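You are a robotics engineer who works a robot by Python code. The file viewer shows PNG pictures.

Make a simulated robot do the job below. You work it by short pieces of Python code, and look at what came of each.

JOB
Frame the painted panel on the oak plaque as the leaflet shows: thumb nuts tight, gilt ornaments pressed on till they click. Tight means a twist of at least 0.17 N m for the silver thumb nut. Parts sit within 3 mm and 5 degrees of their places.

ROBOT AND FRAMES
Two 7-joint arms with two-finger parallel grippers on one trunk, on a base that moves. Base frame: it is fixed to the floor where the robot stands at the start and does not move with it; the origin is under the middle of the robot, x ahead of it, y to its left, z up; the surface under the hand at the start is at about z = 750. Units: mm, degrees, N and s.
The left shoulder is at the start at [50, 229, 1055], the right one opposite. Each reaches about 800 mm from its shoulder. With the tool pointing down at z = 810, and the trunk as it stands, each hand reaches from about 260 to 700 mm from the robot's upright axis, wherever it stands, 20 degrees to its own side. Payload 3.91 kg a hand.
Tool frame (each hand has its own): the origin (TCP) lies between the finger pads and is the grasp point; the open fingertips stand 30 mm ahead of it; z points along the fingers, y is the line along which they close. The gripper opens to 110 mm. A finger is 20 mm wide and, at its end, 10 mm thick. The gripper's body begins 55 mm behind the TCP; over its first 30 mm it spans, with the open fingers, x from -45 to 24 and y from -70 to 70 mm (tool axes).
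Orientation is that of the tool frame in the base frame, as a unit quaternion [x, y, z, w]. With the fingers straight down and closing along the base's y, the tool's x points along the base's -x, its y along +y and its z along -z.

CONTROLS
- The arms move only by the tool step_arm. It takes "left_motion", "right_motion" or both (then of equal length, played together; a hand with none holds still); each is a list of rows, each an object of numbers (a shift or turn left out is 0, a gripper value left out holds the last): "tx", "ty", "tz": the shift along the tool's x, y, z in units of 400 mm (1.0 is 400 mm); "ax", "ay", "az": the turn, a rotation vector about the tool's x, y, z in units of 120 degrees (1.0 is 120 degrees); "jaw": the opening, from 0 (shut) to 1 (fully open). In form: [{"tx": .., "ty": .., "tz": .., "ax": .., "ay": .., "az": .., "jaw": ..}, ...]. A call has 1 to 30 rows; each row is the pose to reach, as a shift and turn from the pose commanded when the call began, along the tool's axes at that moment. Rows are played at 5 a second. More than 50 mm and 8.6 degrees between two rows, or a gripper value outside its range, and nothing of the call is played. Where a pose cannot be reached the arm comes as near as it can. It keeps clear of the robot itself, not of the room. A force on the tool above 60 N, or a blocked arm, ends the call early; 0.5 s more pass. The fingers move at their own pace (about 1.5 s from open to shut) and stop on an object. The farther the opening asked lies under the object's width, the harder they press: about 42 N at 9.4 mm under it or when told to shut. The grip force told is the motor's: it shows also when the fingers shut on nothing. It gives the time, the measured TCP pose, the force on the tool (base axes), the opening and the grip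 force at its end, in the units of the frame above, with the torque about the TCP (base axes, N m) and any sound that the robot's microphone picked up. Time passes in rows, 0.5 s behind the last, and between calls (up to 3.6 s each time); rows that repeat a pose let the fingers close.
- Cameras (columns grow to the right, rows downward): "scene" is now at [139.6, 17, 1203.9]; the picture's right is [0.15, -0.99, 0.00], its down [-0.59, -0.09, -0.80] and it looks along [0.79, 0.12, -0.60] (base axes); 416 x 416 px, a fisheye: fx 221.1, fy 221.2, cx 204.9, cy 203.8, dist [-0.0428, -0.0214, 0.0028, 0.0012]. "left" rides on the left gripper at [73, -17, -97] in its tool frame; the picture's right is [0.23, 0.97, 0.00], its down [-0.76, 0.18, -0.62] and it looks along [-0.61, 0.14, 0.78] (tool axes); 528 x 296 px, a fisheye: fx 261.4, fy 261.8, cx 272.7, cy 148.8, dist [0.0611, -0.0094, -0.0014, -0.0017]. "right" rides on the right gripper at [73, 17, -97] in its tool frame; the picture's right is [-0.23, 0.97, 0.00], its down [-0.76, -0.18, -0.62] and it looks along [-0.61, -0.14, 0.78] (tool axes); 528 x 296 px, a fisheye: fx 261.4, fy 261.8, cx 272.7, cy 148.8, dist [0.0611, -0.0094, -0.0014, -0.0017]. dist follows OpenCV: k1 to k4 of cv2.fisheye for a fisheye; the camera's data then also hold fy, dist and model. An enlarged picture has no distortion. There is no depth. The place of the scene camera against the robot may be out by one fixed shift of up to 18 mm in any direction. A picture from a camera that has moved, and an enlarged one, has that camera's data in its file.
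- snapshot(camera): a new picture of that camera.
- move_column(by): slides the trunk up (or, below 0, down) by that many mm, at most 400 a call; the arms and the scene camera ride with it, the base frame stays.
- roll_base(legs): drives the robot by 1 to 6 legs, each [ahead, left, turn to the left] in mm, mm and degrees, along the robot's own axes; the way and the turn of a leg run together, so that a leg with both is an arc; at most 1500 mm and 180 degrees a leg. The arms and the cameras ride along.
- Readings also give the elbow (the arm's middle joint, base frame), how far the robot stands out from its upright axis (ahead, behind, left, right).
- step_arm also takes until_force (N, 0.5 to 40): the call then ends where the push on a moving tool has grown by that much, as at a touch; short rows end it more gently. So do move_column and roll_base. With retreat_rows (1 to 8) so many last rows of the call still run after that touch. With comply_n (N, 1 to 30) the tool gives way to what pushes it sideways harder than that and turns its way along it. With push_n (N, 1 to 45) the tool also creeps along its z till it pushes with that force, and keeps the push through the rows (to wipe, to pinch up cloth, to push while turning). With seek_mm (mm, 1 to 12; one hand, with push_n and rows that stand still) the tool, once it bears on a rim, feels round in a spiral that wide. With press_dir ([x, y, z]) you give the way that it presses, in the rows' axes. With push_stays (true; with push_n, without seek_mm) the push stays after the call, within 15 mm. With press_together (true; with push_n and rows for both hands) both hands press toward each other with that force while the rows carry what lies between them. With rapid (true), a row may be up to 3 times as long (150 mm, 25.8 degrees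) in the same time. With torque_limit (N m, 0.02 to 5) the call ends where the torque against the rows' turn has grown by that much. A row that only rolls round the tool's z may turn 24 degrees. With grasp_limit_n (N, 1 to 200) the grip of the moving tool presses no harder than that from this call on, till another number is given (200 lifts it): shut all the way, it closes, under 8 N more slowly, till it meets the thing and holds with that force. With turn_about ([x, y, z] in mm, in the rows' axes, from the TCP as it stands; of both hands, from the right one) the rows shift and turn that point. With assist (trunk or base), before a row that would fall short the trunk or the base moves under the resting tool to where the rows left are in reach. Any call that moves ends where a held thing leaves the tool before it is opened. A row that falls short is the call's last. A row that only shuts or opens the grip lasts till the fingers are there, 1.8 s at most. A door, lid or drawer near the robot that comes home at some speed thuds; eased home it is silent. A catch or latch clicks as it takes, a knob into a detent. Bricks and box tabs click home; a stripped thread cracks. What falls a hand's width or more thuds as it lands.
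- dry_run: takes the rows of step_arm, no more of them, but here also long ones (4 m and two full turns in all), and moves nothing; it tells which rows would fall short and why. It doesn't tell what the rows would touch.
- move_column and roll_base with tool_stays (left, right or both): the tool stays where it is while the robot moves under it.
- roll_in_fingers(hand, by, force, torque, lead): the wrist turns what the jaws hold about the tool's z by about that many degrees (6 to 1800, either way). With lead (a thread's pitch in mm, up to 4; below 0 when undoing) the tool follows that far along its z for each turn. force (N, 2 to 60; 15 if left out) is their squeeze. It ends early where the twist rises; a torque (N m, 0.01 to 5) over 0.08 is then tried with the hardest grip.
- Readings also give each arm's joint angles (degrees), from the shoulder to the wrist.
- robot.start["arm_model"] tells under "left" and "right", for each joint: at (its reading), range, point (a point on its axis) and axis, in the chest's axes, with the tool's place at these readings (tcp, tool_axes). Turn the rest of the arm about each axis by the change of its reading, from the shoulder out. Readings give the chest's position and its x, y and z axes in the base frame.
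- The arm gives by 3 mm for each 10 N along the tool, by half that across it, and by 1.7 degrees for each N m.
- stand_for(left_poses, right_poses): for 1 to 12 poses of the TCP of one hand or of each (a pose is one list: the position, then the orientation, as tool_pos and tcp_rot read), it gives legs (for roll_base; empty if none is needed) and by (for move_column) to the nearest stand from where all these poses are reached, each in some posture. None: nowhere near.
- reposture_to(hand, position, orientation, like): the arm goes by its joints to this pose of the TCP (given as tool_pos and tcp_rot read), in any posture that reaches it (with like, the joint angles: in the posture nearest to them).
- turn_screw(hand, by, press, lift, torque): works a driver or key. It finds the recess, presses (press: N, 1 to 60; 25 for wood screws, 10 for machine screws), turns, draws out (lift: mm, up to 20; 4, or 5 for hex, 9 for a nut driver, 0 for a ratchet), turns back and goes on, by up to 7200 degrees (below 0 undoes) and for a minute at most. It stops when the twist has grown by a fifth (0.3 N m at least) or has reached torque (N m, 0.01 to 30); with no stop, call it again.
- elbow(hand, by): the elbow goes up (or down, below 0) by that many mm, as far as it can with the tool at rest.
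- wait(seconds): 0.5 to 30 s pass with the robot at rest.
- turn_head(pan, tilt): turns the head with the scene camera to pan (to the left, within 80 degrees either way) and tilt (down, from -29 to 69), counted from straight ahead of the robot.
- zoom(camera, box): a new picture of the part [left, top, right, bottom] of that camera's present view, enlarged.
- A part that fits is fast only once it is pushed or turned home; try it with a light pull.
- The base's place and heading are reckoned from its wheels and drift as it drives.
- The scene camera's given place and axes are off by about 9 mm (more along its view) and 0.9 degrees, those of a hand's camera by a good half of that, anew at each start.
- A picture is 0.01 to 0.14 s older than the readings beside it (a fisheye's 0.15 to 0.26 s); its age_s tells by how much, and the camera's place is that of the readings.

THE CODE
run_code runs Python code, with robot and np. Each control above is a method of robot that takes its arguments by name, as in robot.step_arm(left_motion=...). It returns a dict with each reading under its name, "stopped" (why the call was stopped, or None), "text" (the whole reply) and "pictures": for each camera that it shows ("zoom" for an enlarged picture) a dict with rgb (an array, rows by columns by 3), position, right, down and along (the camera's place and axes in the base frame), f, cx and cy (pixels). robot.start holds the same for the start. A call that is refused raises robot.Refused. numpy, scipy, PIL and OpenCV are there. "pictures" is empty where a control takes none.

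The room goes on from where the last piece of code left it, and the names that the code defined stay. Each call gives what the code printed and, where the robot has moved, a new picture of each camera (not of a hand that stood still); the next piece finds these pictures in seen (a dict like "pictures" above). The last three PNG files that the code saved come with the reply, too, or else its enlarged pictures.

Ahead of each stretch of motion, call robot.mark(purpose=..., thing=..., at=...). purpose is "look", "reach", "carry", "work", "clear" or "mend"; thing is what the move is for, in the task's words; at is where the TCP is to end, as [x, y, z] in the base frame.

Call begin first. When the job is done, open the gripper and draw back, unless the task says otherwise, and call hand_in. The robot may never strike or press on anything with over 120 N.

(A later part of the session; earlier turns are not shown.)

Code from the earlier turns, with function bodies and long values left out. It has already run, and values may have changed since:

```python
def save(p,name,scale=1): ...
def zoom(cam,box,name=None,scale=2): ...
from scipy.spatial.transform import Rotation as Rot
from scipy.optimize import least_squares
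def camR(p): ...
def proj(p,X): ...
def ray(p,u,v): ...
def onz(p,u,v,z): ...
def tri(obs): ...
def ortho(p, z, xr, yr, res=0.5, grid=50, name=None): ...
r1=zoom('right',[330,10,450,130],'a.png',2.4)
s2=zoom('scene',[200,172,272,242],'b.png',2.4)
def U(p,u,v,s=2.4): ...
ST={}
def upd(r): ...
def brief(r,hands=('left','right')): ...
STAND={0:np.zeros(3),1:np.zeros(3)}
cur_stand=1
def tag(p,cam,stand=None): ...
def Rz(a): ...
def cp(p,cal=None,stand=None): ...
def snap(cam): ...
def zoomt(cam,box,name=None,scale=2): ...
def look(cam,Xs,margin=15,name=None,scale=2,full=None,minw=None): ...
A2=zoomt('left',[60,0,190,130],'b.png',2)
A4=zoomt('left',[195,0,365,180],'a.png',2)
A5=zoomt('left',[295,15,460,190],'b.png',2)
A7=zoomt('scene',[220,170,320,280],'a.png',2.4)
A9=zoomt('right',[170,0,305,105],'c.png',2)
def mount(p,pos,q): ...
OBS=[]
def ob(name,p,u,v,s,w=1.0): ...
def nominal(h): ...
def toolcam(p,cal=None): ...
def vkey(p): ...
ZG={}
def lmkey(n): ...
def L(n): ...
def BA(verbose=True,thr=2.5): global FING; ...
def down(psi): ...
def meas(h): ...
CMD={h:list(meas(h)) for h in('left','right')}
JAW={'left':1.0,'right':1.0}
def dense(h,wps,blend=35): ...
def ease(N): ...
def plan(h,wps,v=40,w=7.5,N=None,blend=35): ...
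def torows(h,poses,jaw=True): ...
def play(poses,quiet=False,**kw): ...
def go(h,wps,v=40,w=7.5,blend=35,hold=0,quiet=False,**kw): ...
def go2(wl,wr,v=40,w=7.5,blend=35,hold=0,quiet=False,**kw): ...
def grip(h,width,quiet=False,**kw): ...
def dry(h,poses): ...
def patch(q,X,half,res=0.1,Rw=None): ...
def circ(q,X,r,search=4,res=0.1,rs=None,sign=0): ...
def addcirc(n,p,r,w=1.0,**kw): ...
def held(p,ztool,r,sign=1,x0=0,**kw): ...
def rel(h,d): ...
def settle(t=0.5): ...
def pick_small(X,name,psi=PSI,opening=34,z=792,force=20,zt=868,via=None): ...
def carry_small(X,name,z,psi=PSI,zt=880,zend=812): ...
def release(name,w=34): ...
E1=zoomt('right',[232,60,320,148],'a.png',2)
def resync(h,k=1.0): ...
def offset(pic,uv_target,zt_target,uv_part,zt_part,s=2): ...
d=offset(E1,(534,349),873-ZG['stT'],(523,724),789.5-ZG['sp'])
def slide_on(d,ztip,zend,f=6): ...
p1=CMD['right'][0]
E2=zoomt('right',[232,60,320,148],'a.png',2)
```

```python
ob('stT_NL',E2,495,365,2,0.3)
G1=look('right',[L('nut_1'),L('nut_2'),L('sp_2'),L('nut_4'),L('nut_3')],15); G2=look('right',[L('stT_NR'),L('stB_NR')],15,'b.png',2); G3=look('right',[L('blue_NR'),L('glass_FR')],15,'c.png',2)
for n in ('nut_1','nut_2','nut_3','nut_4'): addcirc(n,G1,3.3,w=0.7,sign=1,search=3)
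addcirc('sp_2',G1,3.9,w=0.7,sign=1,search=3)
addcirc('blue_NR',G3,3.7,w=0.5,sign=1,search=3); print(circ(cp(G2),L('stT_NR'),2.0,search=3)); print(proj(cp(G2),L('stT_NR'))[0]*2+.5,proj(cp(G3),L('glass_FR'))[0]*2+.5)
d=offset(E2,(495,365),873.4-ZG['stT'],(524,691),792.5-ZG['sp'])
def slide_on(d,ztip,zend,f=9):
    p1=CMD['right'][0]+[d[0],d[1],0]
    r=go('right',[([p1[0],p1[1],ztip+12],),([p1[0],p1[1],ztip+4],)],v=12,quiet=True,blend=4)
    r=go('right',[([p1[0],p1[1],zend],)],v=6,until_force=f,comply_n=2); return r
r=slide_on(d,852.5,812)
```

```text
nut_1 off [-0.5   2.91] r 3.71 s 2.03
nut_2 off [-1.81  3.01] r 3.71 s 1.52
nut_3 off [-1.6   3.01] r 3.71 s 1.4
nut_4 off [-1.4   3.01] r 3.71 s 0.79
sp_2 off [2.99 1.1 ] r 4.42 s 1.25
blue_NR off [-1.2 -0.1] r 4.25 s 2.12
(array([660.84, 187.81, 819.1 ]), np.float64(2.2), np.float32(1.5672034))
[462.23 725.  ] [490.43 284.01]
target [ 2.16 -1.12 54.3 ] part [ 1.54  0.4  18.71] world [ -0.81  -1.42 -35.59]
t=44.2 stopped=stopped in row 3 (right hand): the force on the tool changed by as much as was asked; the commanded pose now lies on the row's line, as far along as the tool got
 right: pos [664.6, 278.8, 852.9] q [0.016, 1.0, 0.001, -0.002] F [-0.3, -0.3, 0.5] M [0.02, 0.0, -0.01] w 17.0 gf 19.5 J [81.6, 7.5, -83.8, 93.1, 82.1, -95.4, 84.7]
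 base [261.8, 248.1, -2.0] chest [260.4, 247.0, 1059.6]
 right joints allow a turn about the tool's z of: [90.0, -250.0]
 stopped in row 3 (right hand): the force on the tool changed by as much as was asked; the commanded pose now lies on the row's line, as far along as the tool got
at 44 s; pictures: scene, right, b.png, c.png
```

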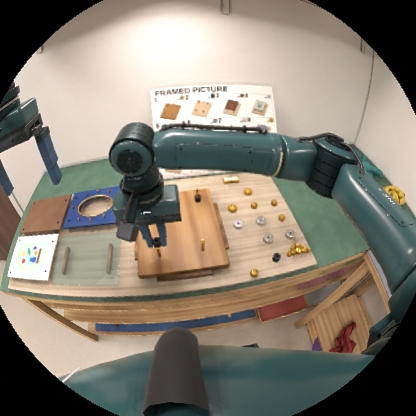

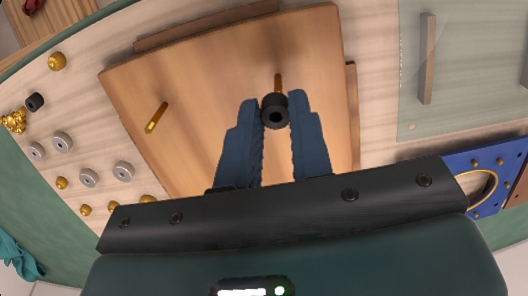

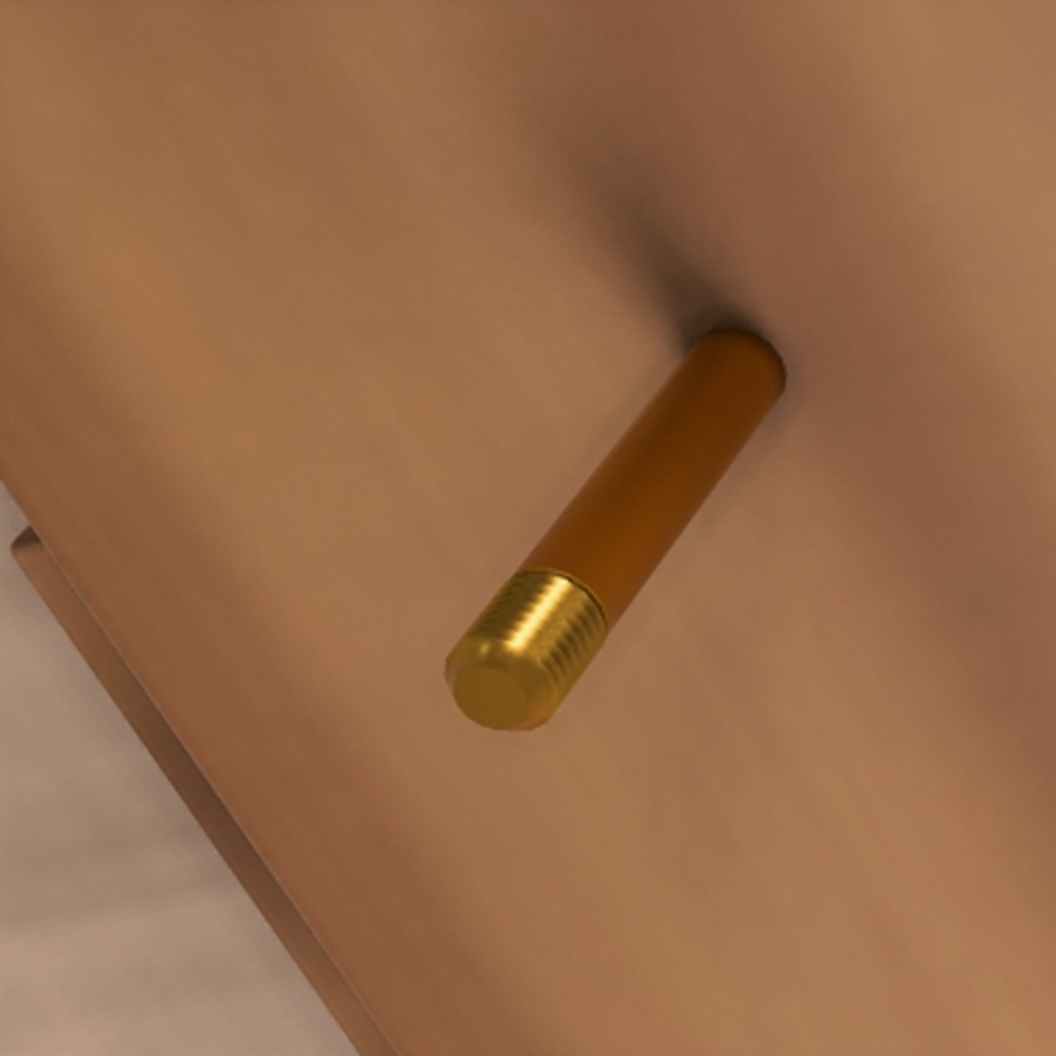

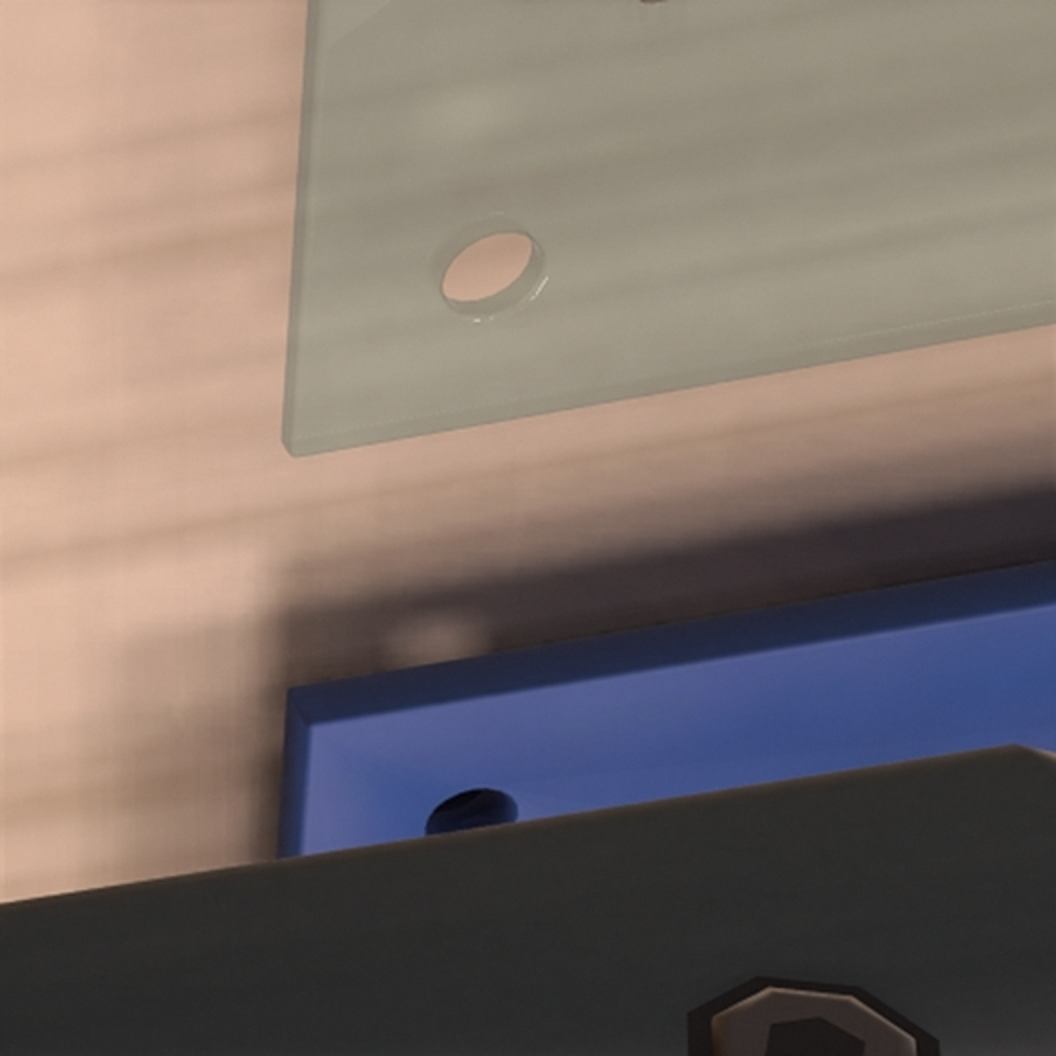

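```python
OBS[:]=[o for o in OBS if id(o[1]) not in (id(G1),id(G3))]
pics=[]
for i in range(3):
    if i: r=settle()
    print(ST['time_s'],ST['right_tool_pos'],ST['right_tcp_rot'],ST['right_joint angles'],ST['right_force'],ST['chest position'])
    p=zoomt('right',[232,60,320,148]); pics.append(p); print(p['position'],p['age_s'])
save(np.concatenate([p['rgb'][:400,100:430] for p in pics],1),'a.png',1.4)
save(pics[-1],'b.png',2)
```

```text
44.2 [664.6, 278.8, 852.9] [0.016, 1.0, 0.001, -0.002] [81.6, 7.5, -83.8, 93.1, 82.1, -95.4, 84.7] [-0.3, -0.3, 0.5] [260.4, 247.0, 1059.6]
[592.5 297.7 949.3] 0.227
44.7 [664.8, 278.7, 853.0] [0.018, 1.0, 0.001, -0.001] [81.6, 7.5, -83.7, 93.1, 82.1, -95.4, 84.7] [1.2, 1.2, 0.0] [260.5, 247.1, 1059.7]
[592.7 297.7 949.4] 0.237
45.2 [664.8, 278.8, 853.1] [0.017, 1.0, 0.001, -0.002] [81.6, 7.5, -83.7, 93.1, 82.1, -95.4, 84.7] [0.3, 0.4, 0.4] [260.5, 247.1, 1059.8]
[592.7 297.7 949.5] 0.246
at 45 s; pictures: scene, a.png, b.png
```

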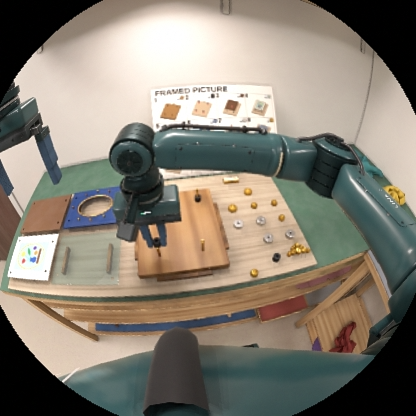

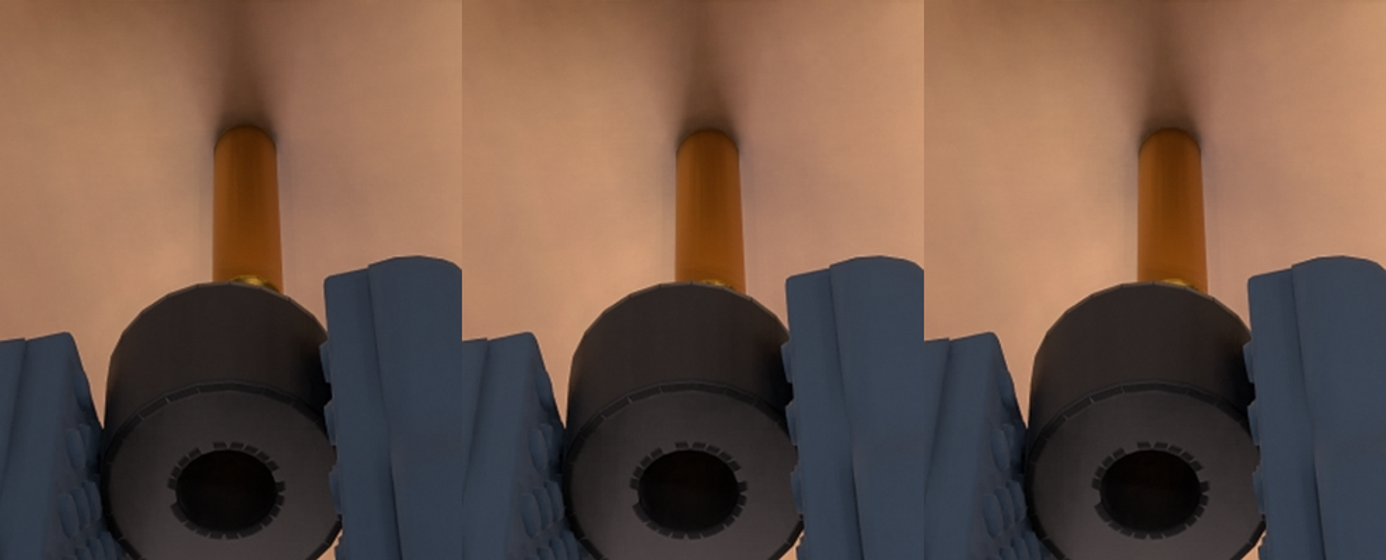

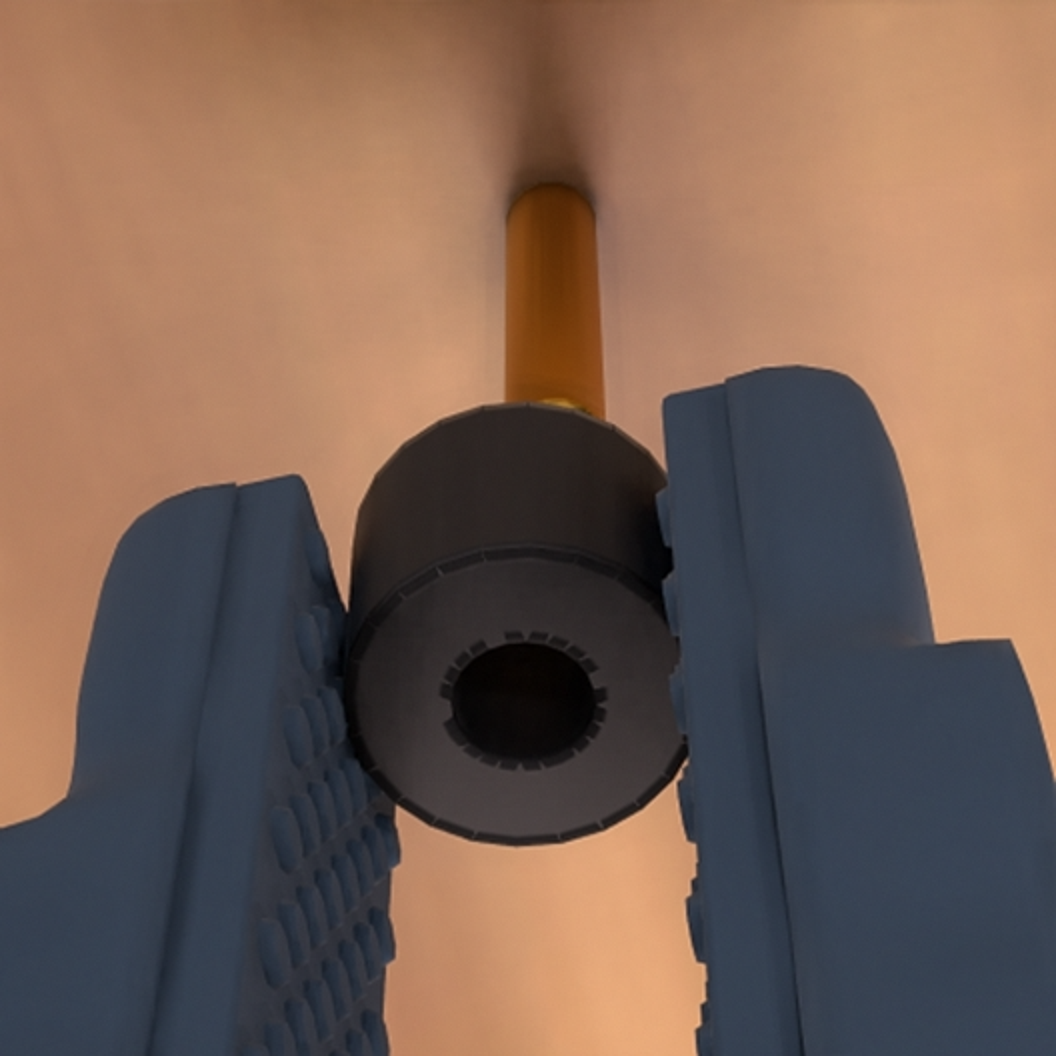

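```python
d=offset(pics[-1],(551,224),853-ZG['stB'],(524,702),18.7)
p1=CMD['right'][0]+[d[0],d[1],0]
r=go('right',[([p1[0],p1[1],855],)],v=12,quiet=True); r=settle(); brief(r,['right'])
E3=zoomt('right',[232,60,320,148],'a.png',2)
```

```text
target [ 1.98  2.34 73.12] part [ 0.94  0.26 18.7 ] world [ -1.19   2.23 -54.41]
t=46.1 stopped=None
 right: pos [664.8, 281.1, 855.4] q [0.017, 1.0, 0.001, -0.001] F [0.4, 0.4, -0.2] M [0.01, 0.0, 0.0] w 17.0 gf 19.7 J [81.8, 7.1, -83.6, 92.9, 82.2, -95.6, 84.8]
 base [261.8, 248.1, -2.0] chest [260.5, 247.1, 1059.8]
at 46 s; pictures: scene, a.png
```

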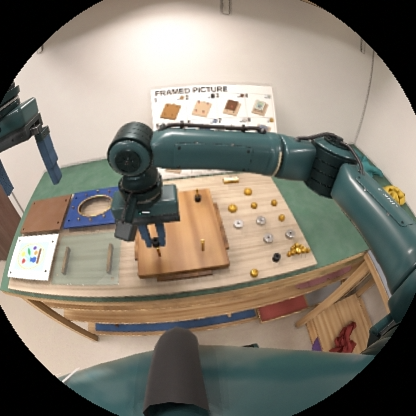

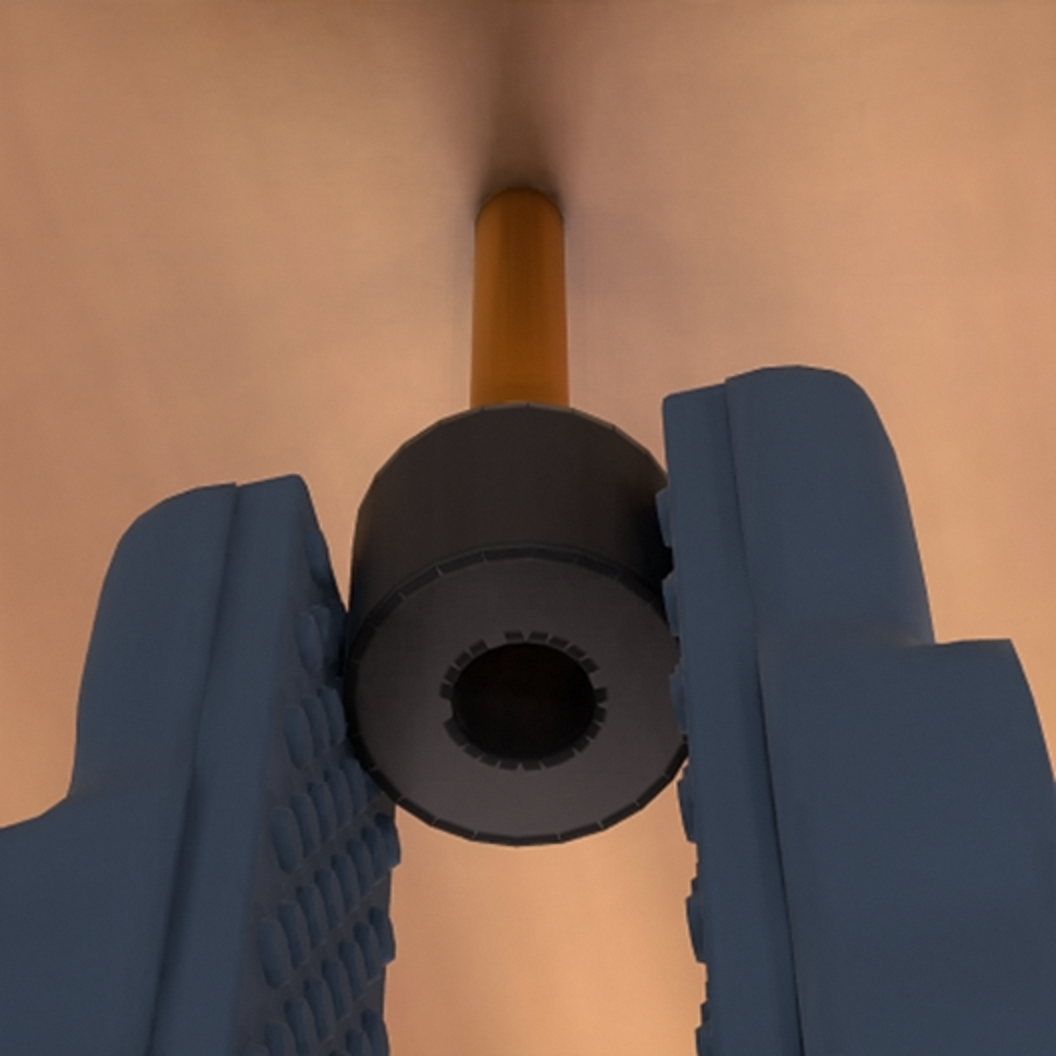

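```python
d=offset(E3,(520,228),855.4-ZG['stB'],(524,702),18.7)
p1=CMD['right'][0]
r=go('right',[([p1[0],p1[1],812],)],v=6,until_force=9,comply_n=2)
```

```text
target [ 1.17  0.16 75.52] part [ 0.94  0.26 18.7 ] world [ -0.35   0.03 -56.82]
t=48.5 stopped=None
 right: pos [664.8, 282.6, 812.7] q [0.017, 1.0, 0.001, -0.001] F [-0.4, -0.1, 2.6] M [-0.02, -0.02, -0.02] w 17.0 gf 20.1 J [77.7, 7.2, -86.6, 92.0, 78.1, -92.1, 84.1]
 base [261.8, 248.1, -2.0] chest [260.3, 247.0, 1059.8]
 right joints allow a turn about the tool's z of: [100.0, -250.0]
at 48 s; pictures: scene, right
```

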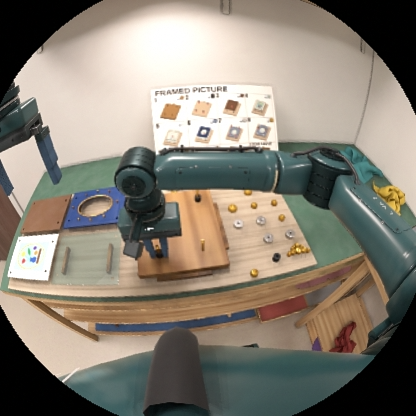

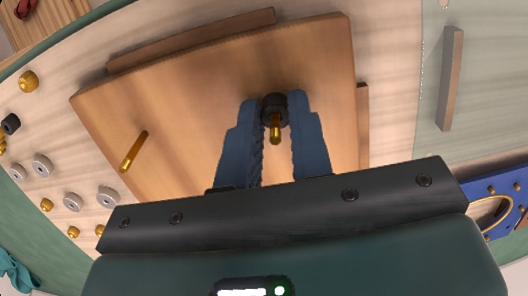

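```python
GP={'crestL':[(s2,596,798,2.4),(A7,631,699,2.4),(r1,454,594,2.4)],
'crestR':[(s2,855,846,2.4),(A7,819,682,2.4),(r1,162,636,2.4)],
'crestTop':[(s2,732,762,2.4),(A7,696,632,2.4),(r1,298,717,2.4)],
'crestC':[(s2,728,797,2.4),(A7,721,665,2.4),(r1,309,648,2.4)],
'ros1':[(s2,121,815,2.4),(A7,329,841,2.4),(r1,1075,318,2.4)],
'ros2':[(s2,731,492,2.4),(A7,549,386,2.4),(r1,296,1134,2.4),(A9,130,107,2)],
'ros3':[(s2,735,359,2.4),(A7,480,264,2.4),(A9,264,443,2)],
'ros4':[(s2,495,331,2.4),(A7,309,284,2.4),(A9,563,366,2)],
'big1':[(s2,261,306,2.4),(A7,134,305,2.4),(A9,877,283,2)],
'big2':[(s2,513,218,2.4),(A7,259,177,2.4),(A9,649,656,2)],
'nameL':[(A7,65,86,2.4),(A9,971,815,2),(A2,268,945,2)],
}
GX={}
for k,v in GP.items():
    X,e=tri([U(cp(p),u,w,s) for p,u,w,s in v]); GX[k]=X; print(k,X,np.array(e))
print(L('sp_2'))
```

```text
crestL [613.69 -12.85 769.12] [0.24 0.02 0.28]
crestR [608.36 -66.4  769.51] [0.58 0.38 0.83]
crestTop [630.2  -41.44 769.48] [0.4  0.17 0.47]
crestC [616.37 -40.24 772.34] [0.87 0.74 0.19]
ros1 [588.8   85.89 772.15] [0.17 0.07 0.19]
ros2 [724.35 -42.08 772.03] [0.13 0.32 0.65 0.57]
ros3 [781.19 -43.68 772.88] [0.46 0.46 0.21]
ros4 [783.74  17.84 772.91] [0.45 0.37 0.42]
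big1 [786.04  79.31 772.64] [0.6  0.45 0.48]
big2 [841.18  15.62 772.41] [0.41 0.47 0.57]
nameL [894.17  75.63 778.19] [4.49 2.63 3.63]
[611.64  23.65 773.79]
at 48 s; pictures: none, as the robot has not moved
```

```python
release('black spacer',31)
zg=pick_small(L('sp_2'),'black spacer',opening=31)
r=carry_small(L('stT_NR'),'black spacer',zg+64.5,zt=872)
E4=zoomt('right',[232,60,320,148],'a.png',2); print(CMD['right'][0])
```

```text
t=53.0 stopped=None
 right: pos [613.0, 21.5, 791.9] q [0.016, 1.0, 0.0, -0.001] F [-0.3, 0.6, -0.1] M [0.0, -0.03, 0.0] w 17.0 gf 20.4 J [69.7, 57.3, -83.6, 124.0, 75.1, -87.1, 66.3]
 base [261.8, 248.1, -2.0] chest [260.0, 246.6, 1062.9]
 right joints allow a turn about the tool's z of: [110.0, -240.0]
t=55.6 stopped=None
 right: pos [662.2, 184.5, 856.2] q [0.018, 1.0, 0.002, 0.0] F [0.0, -0.1, 0.3] M [0.02, -0.05, -0.04] w 16.9 gf 20.2 J [80.1, 24.6, -81.2, 106.6, 82.6, -96.8, 80.7]
 base [261.8, 248.1, -2.0] chest [260.4, 246.8, 1059.7]
[662.02 184.98 856.36]
at 56 s; pictures: scene, right, a.png
```

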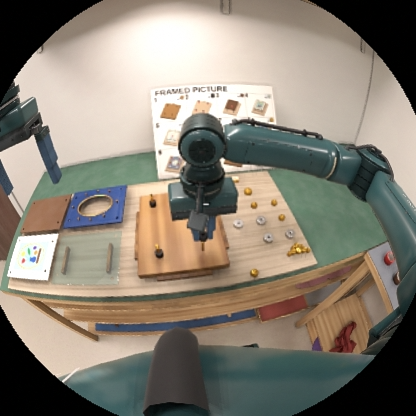

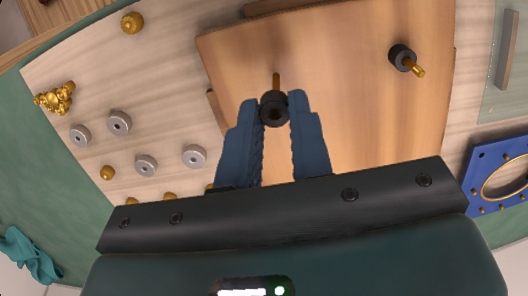

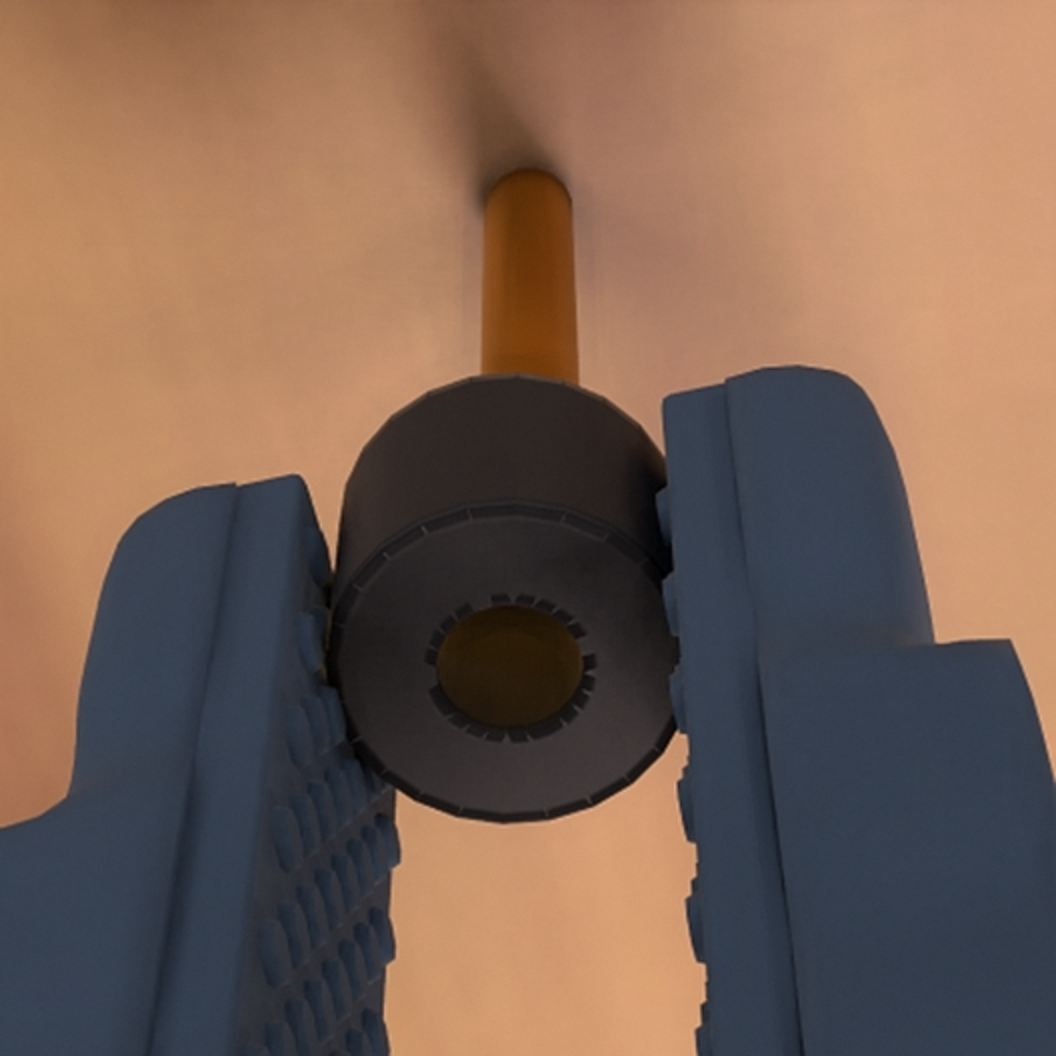

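```python
d=offset(E4,(528,210),856.2-ZG['stB'],(510,666),zg-ZG['sp'])
H1=look('right',[L('nut_1'),L('nut_2'),L('nut_4'),L('nut_3')],15,'a.png',2); H2=look('right',[L('stT_NL')],15,'b.png',2); H3=look('right',[L('blue_NR'),L('glass_FR')],15,'c.png',2)
for n,p in (('nut_1',H1),('nut_2',H1),('nut_3',H1),('nut_4',H1),('stT_NL',H2),('blue_NR',H3),('glass_FR',H3)): print(n,proj(cp(p),L(n))[0]*2+.5)
```

```text
target [ 1.9   0.85 76.32] part [ 3.42  0.13 18.11] world [  1.55   0.9  -58.21]
nut_1 [483.01 424.13]
nut_2 [951.95 607.75]
nut_3 [665.69 660.16]
nut_4 [181.2  489.16]
stT_NL [487.9  566.78]
blue_NR [379.1  763.86]
glass_FR [524.26 348.29]
at 56 s; pictures: a.png, b.png, c.png
```

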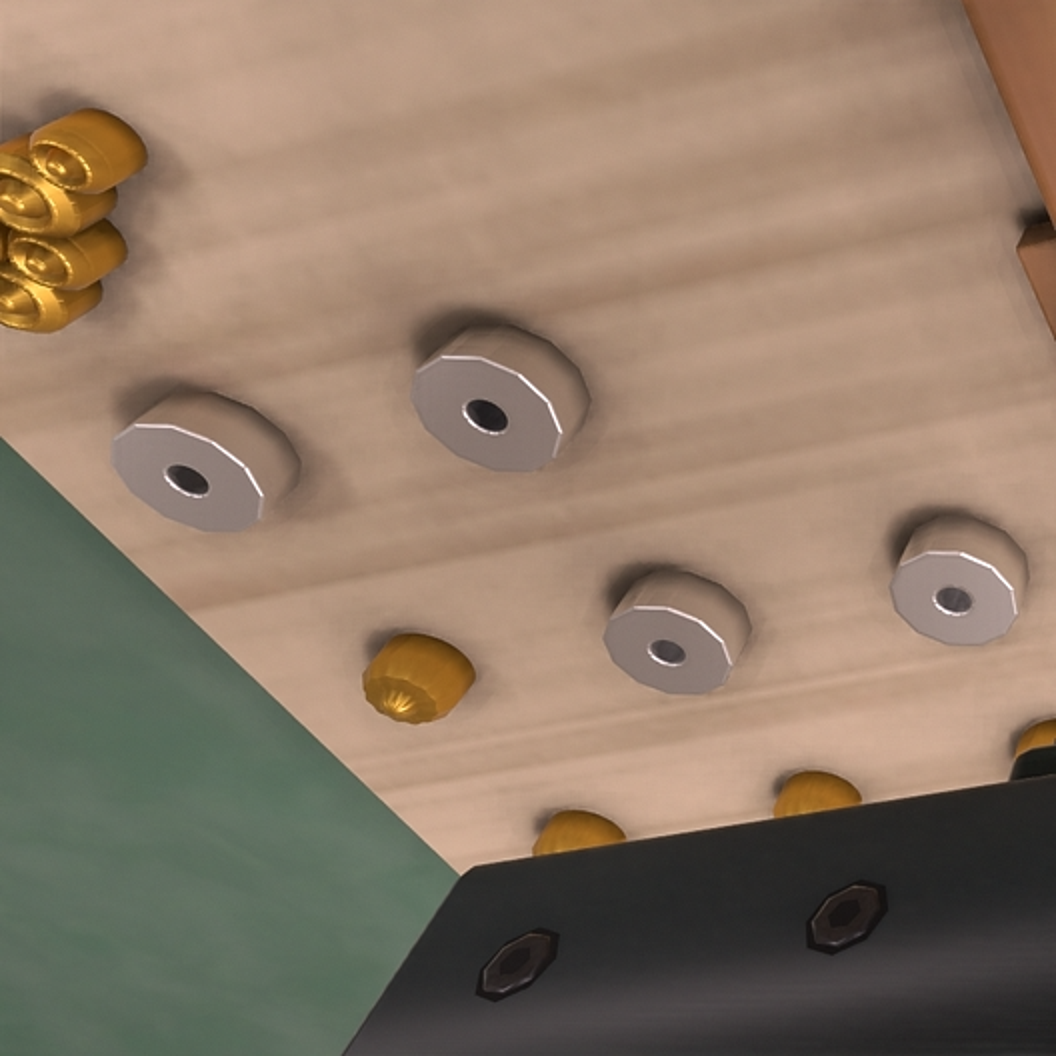

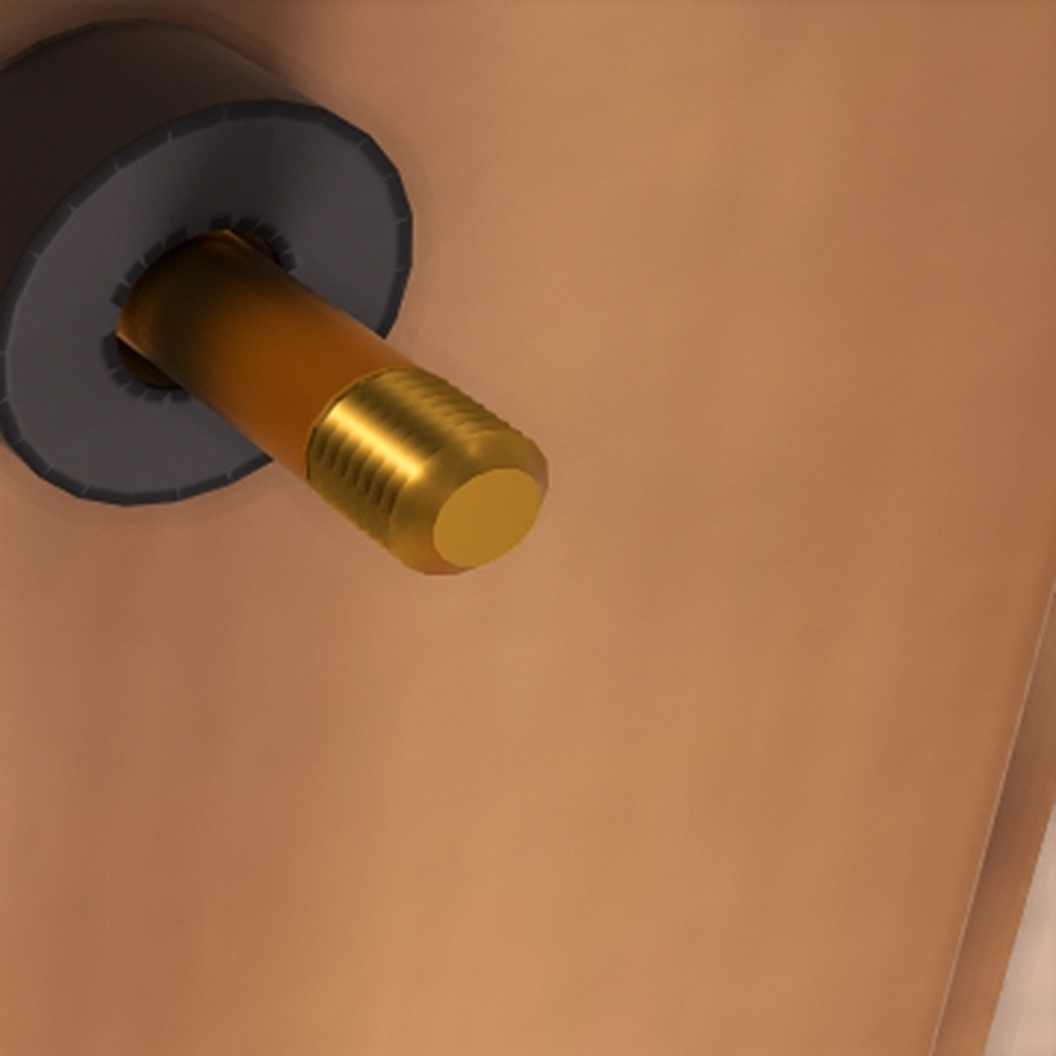

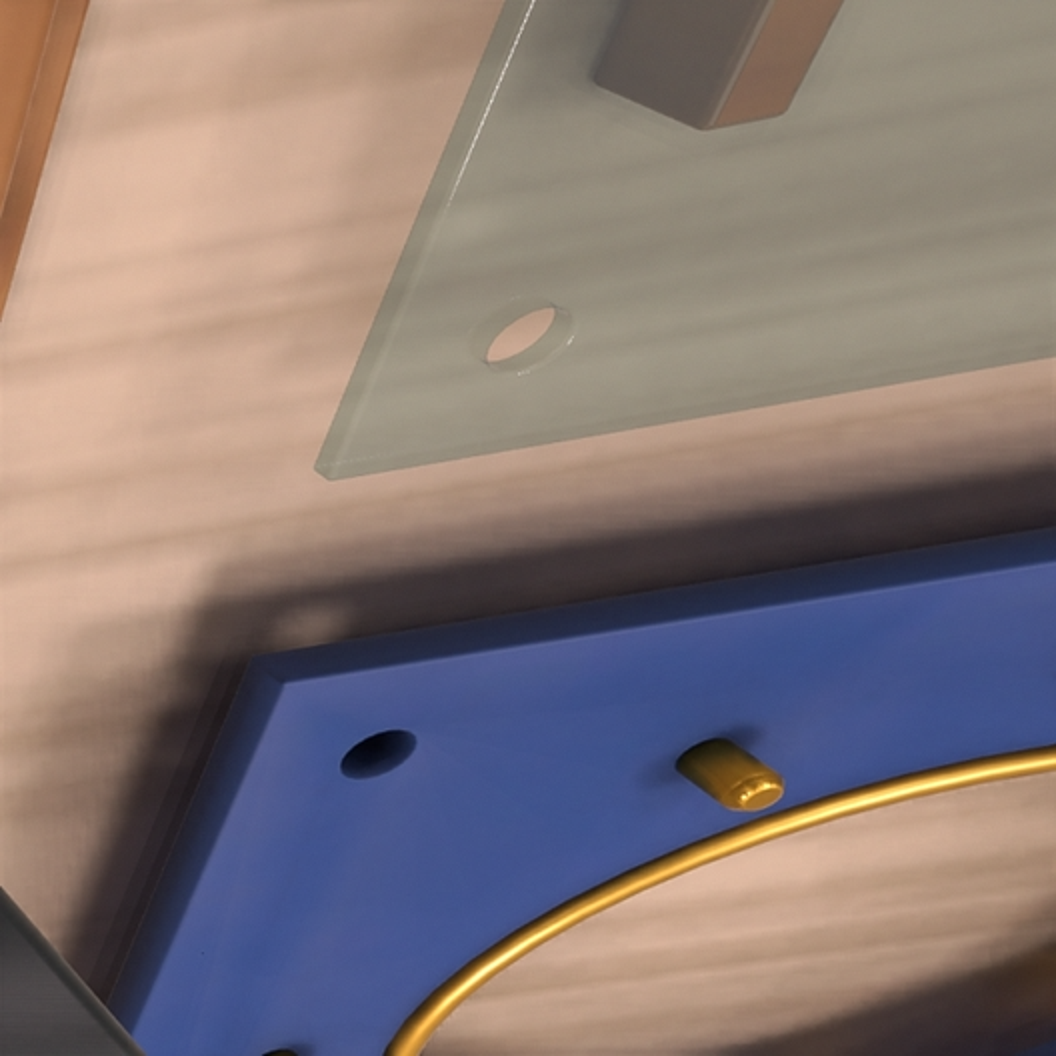

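```python
for n,p,u,v,w in (('nut_1',H1,486,415,.7),('nut_2',H1,953,599,.7),('nut_3',H1,667,652,.7),('nut_4',H1,186,481,.7),('stT_NL',H2,487,518,.25),('blue_NR',H3,379,753,.5),('glass_FR',H3,521,336,.4),('stB_NR',E4,528,210,.2),('stT_NR',G2,489,698,.25),('glass_FR',G3,487,267,.4)): ob(n,p,u,v,2,w)
p1=CMD['right'][0]+[d[0]*0.85,d[1]*0.85,0]
r=go('right',[([p1[0],p1[1],854.5],)],v=12,quiet=True)
r=go('right',[([p1[0],p1[1],811.5],)],v=6,until_force=8,comply_n=2)
```

```text
t=58.3 stopped=None
 right: pos [663.2, 186.0, 810.5] q [0.018, 1.0, 0.002, 0.0] F [0.3, -1.1, 0.0] M [-0.01, -0.01, 0.0] w 16.9 gf 20.1 J [75.7, 24.5, -84.3, 105.2, 77.4, -92.9, 79.7]
 base [261.8, 248.1, -2.0] chest [260.4, 246.8, 1059.7]
 right joints allow a turn about the tool's z of: [100.0, -250.0]
at 58 s; pictures: scene, right
```

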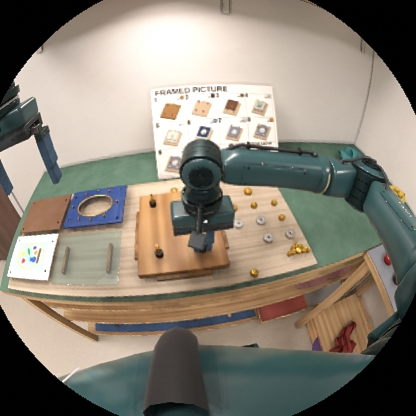

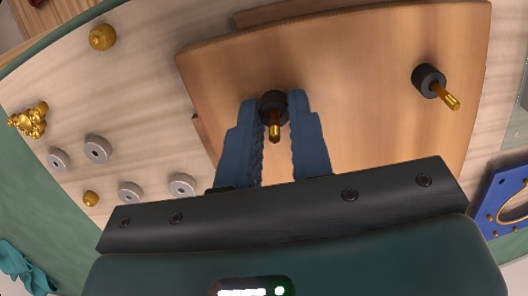

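```python
import inspect
BA()
def fit2d(A,B):
    A=np.array(A,float)[:,:2];B=np.array(B,float)[:,:2];a=A-A.mean(0);b=B-B.mean(0)
    th=np.arctan2((a[:,0]*b[:,1]-a[:,1]*b[:,0]).sum(),(a*b).sum()); Q=Rz(np.degrees(th))[:2,:2]
    t=B.mean(0)-Q@A.mean(0); return t,np.degrees(th),np.abs(A@Q.T+t-B).max()
HOLE={'NR':(-79.3,-47.7),'NL':(-79.3,47.7),'FL':(79.3,59.5),'FR':(79.3,-59.5)}
print('studs',fit2d(list(HOLE.values()),[L('stT_'+k) for k in HOLE]),[L('stT_'+k) for k in HOLE])
PL={}
for g,m in (('brown',dict(NR='FR',NL='NR',FL='NL',FR='FL')),('paint',dict(NR='FR',NL='NR',FL='NL',FR='FL')),('glass',dict(NR='NL',NL='FL',FL='FR',FR='NR')),('blue',dict(NR='NL',NL='FL',FL='FR',FR='NR'))):
    PL[g]=fit2d([HOLE[k] for k in m],[L(g+'_'+v) for v in m.values()]); print(g,PL[g],ZG[g])
def inplate(g,X): t,th,_=PL[g]; return Rz(-th)[:2,:2]@(X[:2]-t)
for g,p,pts in (('paint',A5,[(341,162),(932,322),(638,729),(152,627)]),('brown',A5,[(137,669),(612,766),(20,957)]),('blue',A4,[(119,599),(705,717),(582,1035),(93,952)]),('glass',A4,[(928,112),(733,638),(119,507)])):
    for u,v in pts:
        X=onz(*U(cp(p),u,v,2),ZG[g]); print(g,X,inplate(g,X))
```

```text
rms px 0.34279850018683267 finger 1.02957700205504 [ 9.69 30.23  0.68]
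scene [-3.03  3.95  0.98  0.37 -0.63 -0.36] +- [2.79 2.83 3.09 0.08 0.1  0.09]
left [ 2.25  1.78 -1.52 -0.09 -0.12 -0.  ] +- [0.34 0.46 0.57 0.12 0.11 0.08]
right [ -0.58   3.82 -10.8    0.07  -0.43  -0.2 ] +- [0.25 0.43 0.61 0.1  0.08 0.07]
shift [ 7.57  5.34 -1.08] +- [2.45 2.84 3.62]
stands {1: array([0., 0., 0.]), 0: array([-4.11, -2.89,  0.1 ])}
{'stT': (np.float64(818.0), np.float64(1.0)), 'stB': (np.float64(778.7), np.float64(1.1)), 'ring': (np.float64(778.9), np.float64(1.2)), 'sp': (np.float64(772.6), np.float64(1.1)), 'nut': (np.float64(769.2), np.float64(1.1)), 'blue': (np.float64(777.9), np.float64(1.1)), 'paint': (np.float64(776.6), np.float64(1.2)), 'brown': (np.float64(776.4), np.float64(1.3)), 'glass': (np.float64(773.7), np.float64(1.2)), 'board': (np.float64(757.9), np.float64(1.2))}
bad []
view noise [('left', [-1.0, 0.6, -0.2, 0.0, 0.0, -0.1]), ('right', [0.1, -0.3, -0.5, -0.0, -0.0, -0.0]), ('left', [-0.1, -0.1, 0.1, -0.0, 0.0, 0.0]), ('right', [0.0, -0.0, 0.0, 0.0, -0.0, -0.0]), ('right', [0.6, -0.1, -0.6, 0.0, -0.0, 0.0]), ('right', [-0.2, -0.1, -0.1, -0.0, 0.0, -0.0]), ('right', [-0.0, -0.3, 1.3, -0.0, -0.0, -0.0]), ('right', [0.7, -0.2, 0.6, -0.0, 0.0, -0.0])]
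studs (array([742.98, 230.39]), np.float64(-2.0608990321521947), np.float64(0.3350398198416542)) [array([661.77, 185.41, 818.01]), array([665.13, 281.09, 818.01]), array([824.7 , 287.3 , 818.01]), array([820.3 , 167.77, 818.01])]
brown (array([866.23, 670.04]), np.float64(88.03367312230489), np.float64(0.5996032367395401)) 776.422419100559
paint (array([700.25, 674.48]), np.float64(87.90392309296696), np.float64(0.44173113316571744)) 776.6377401367921
glass (array([684.57, 472.34]), np.float64(-92.08528891545274), np.float64(0.8558254314967257)) 773.6549081955144
blue (array([861.05, 467.59]), np.float64(-92.05554918960536), np.float64(0.5975059511690688)) 777.8696538048624
paint [623.51 582.08 776.64] [-95.15  73.31]
paint [630.19 770.65 776.64] [93.54 73.53]
paint [779.05 765.68 776.64] [ 94.02 -75.41]
paint [772.56 576.88 776.64] [-94.89 -75.83]
brown [789.97 577.07 776.42] [-95.53  73.02]
brown [796.36 765.55 776.42] [93.05 73.11]
brown [937.09 572.11 776.42] [-95.44 -74.18]
blue [785.13 375.61 777.87] [ 94.65 -72.57]
blue [791.09 564.09 777.87] [-93.92 -73.38]
blue [939.86 558.9  777.87] [-94.07  75.48]
blue [933.02 369.97 777.87] [94.98 75.42]
glass [614.33 568.93 773.65] [-93.98 -73.71]
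glass [763.86 565.6  773.65] [-96.08  75.84]
glass [757.19 373.99 773.65] [95.64 76.14]
at 58 s; pictures: none, as the robot has not moved
```

```python
AL=16.; WO=60.; DD=6.; HL=94.5
def edge_pose(c,th,s,camv,gap=0.,up=0.,al=None):
    al=np.radians(AL if al is None else al)
    u=Rz(th)@[1,0,0]; v=Rz(th)@[0,1,0]; n=-s*u; Z=np.array([0,0,1.])
    zt=n*np.sin(al)-Z*np.cos(al); yin=n*np.cos(al)+Z*np.sin(al)
    x=camv*v; y=np.cross(zt,x)
    C=np.array(c,float)+s*u*(HL+gap)+Z*up
    return C+yin*WO/2-zt*(30-DD),Rot.from_matrix(np.stack([x,y,zt],1))
def pair(c,th,top,gl=0,gr=0,up=0):
    # top: the hand at the panel's top edge. left camera on +v side, right on -v
    return {'left':edge_pose(c,th,1 if top=='left' else -1,1,gl,up),'right':edge_pose(c,th,1 if top=='right' else -1,-1,gr,up)}
def asif(pose,base):
    bx,by,bh=ST['robot x, y, heading']; Q=Rz(bh-base[2])
    return Q@(pose[0]-[base[0],base[1],0])+[bx,by,0],Rot.from_matrix(Q)*pose[1]
def dry2(seq,base=None):
    m={}
    for h in('left','right'):
        ps=[asif(s[h],base) if base is not None else s[h] for s in seq]
        m[h+'_motion']=torows(h,[(p,R,JAW[h]) for p,R in ps])
    r=robot.dry_run(**m); print(r['text']); return r
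cb=np.r_[PL['brown'][0],772.3]; thb=PL['brown'][1]
CS=np.array([742.98,230.39]); THS=-2.06
bp=(275,600,-2)
pp=pair(cb,thb,'left',up=60)
for h in pp: print(h,pp[h][0],pp[h][1].as_quat())
mid={'left':pp['left'],'right':(np.array([700,480,900.]),down(88))}
seq=[mid,pp,pair(cb,thb,'left'),pair(cb+[0,0,70],thb,'left')]+[pair([866-(866-760)*k,670+10*k,845],thb-90*k,'left') for k in (.25,.5,.75,1)]+[pair([760,680,800],thb-90,'left')]
dry2(seq,bp)
```

```text
left [868.71 742.28 863.64] [ 0.02  0.99 -0.14 -0.  ]
right [863.75 597.81 863.64] [ 0.99 -0.02  0.   -0.14]
right hand would fall short: row 2, 3, 4, 5 (row 2: joint 2, 6, 7 at its end (1 is at the shoulder); short by 21.0 mm and 27.0 degrees; another posture of the arm reaches the last pose; with assist the robot looks for a place from which the rows are in reach)
at 58 s; pictures: scene
```

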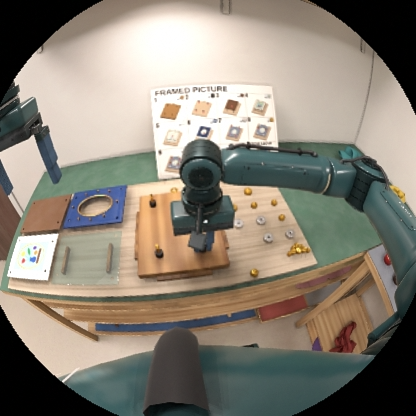

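```python
AM=robot.start['arm_model']
def fk(h,q):
    m=AM[h]; T=np.eye(4); el=None
    for i in range(7):
        R=Rot.from_rotvec(np.array(m['axis'][i])/np.linalg.norm(m['axis'][i])*np.radians(q[i]-m['at'][i])).as_matrix(); p=np.array(m['point'][i])
        A=np.eye(4);A[:3,:3]=R;A[:3,3]=p-R@p
        if i==3: el=T[:3,:3]@p+T[:3,3]
        T=T@A
    return T[:3,:3]@m['tcp']+T[:3,3],Rot.from_matrix(T[:3,:3]@np.array(m['tool_axes']).T),el
def ik(h,pose,base,q0,zc=1057):
    Q=Rz(-base[2]); p=Q@(pose[0]-[base[0],base[1],zc]); R=Rot.from_matrix(Q)*pose[1]; rg=np.array(AM[h]['range'])
    q0=np.clip(np.array(q0,float),rg[:,0]+.1,rg[:,1]-.1)
    def f(q):
        a,b,_=fk(h,q); return np.r_[a-p,np.degrees((b*R.inv()).as_rotvec())*3,(q-q0)*0.02]
    s=least_squares(f,q0,bounds=(rg[:,0],rg[:,1])); return s.x,np.linalg.norm(s.fun[:6])
print(fk('right',ST['right_joint angles'])[0],ST['right_tool_pos'],ST['chest position'])
def iks(seq,base,q0):
    for h in('left','right'):
        q=q0[h]
        for s in seq:
            q,e=ik(h,s[h],base,q); print(h,q.round(0),round(e,1))
iks(seq[1:],bp,{'left':[85,15,-85,60,85,-90,45],'right':[85,15,-85,60,85,-90,-135]})
def torows(h,poses,jaw=True):
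    p0,Q=CMD[h]; rows=[]; prev=np.zeros(3)
    for p,R,j in poses:
        t=Q.inv().apply(p-p0)/400; a=np.degrees((Q.inv()*R).as_rotvec()); n=np.linalg.norm(a)
        if n>1:
            b=a*(1-360/n)
            if np.linalg.norm(b-prev)<np.linalg.norm(a-prev): a=b
        prev=a
        d=dict(zip(('tx','ty','tz','ax','ay','az'),map(float,np.r_[t,a/120])))
        if abs(j-JAW[h])>1e-6 or any('jaw' in r for r in rows): d['jaw']=float(np.clip(j,0,1))
        rows.append(d)
    return rows
dry2(seq,bp)
```

```text
[ 404.55  -47.41 -248.12] [663.2, 186.0, 810.5] [260.4, 246.8, 1059.7]
left [ 82.  29. -77.  64.  93. -86.  34.] 0.0
left [ 77.  29. -79.  62.  91. -80.  31.] 0.0
left [ 83.  29. -77.  64.  93. -87.  34.] 0.0
left [ 84.  24. -77.  55.  95. -94.   9.] 0.0
left [ 86.  18. -78.  47.  95. -99. -15.] 0.0
left [  86.   13.  -80.   44.   94. -103.  -35.] 0.0
left [  87.   10.  -82.   49.   93. -106.  -50.] 0.0
left [  83.   10.  -84.   48.   91. -102.  -51.] 0.0
right [  84.    3.  -79.   48.   90.  -83. -136.] 0.0
right [  79.    3.  -81.   46.   88.  -78. -139.] 0.0
right [  85.    3.  -78.   48.   90.  -84. -136.] 0.0
right [ 83.  12. -79.  75.  83. -81. -96.] 0.0
right [ 83.  13. -80.  90.  75. -84. -59.] 0.0
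right [ 82.   7. -81.  95.  69. -91. -27.] 0.0
right [ 82.  -2. -82.  93.  66. -99.   1.] 0.0
right [ 78.  -1. -86.  93.  62. -95.   1.] 0.0
every row is in reach
at 58 s; pictures: scene
```

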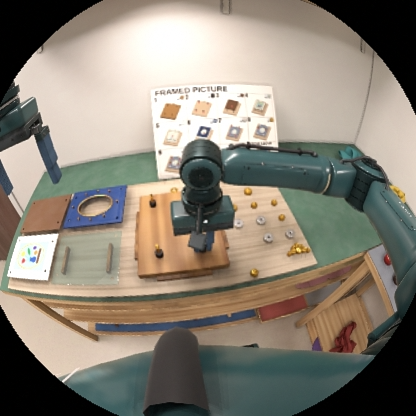

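```python
release('black spacer',34)
p=CMD['right'][0]
r=go('right',[([p[0],p[1],875],None,45),([720,190,925],down(85),60)],quiet=True)
robot.mark(purpose='reach',thing='brown backing board',at=[864,598,804])
def drive(legs,**kw):
    global cur_stand
    b0=np.array(ST['robot x, y, heading']); r=upd(robot.roll_base(legs=legs,**kw)); b1=np.array(r['robot x, y, heading'])
    Q=Rz(b1[2]-b0[2])
    for h in CMD:
        CMD[h][0]=Q@(CMD[h][0]-[b0[0],b0[1],0])+[b1[0],b1[1],0]; CMD[h][1]=Rot.from_matrix(Q)*CMD[h][1]
    prev=cur_stand; cur_stand=max(STAND)+1; STAND[cur_stand]=STAND[prev].copy()
    brief(r); print({h:CMD[h][0] for h in CMD}); return r
r=drive([[0,352,0]])
r=upd(robot.turn_head(pan=4,tilt=42))
r=settle()
I1=look('scene',[L('brown_'+k) for k in HOLE]+[L('blue_NL'),L('blue_FL')],25,'a.png',2.4)
I2=look('scene',[L('paint_'+k) for k in HOLE],25,'b.png',2.4)
```

```text
t=65.6 stopped=None
 left: pos [657.0, 808.6, 1061.0] q [0.017, 1.0, -0.002, -0.001] F [-0.4, -0.7, -0.1] M [0.01, -0.01, 0.01] w 109.8 gf 0.0 J [105.4, 52.4, -70.9, 110.2, 111.4, -115.1, 64.2]
 right: pos [732.0, 535.3, 925.7] q [-0.675, 0.738, 0.001, -0.001] F [0.1, 0.2, 0.2] M [0.0, 0.03, -0.01] w 59.0 gf 0.1 J [89.4, 19.3, -78.3, 90.9, 89.7, -101.5, -15.4]
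 base [271.6, 588.8, -2.1] chest [271.7, 590.7, 1056.4]
{'left': array([ 657.67,  802.93, 1060.  ]), 'right': array([729.88, 529.41, 925.32])}
at 67 s; pictures: scene, right, left, a.png, b.png
```

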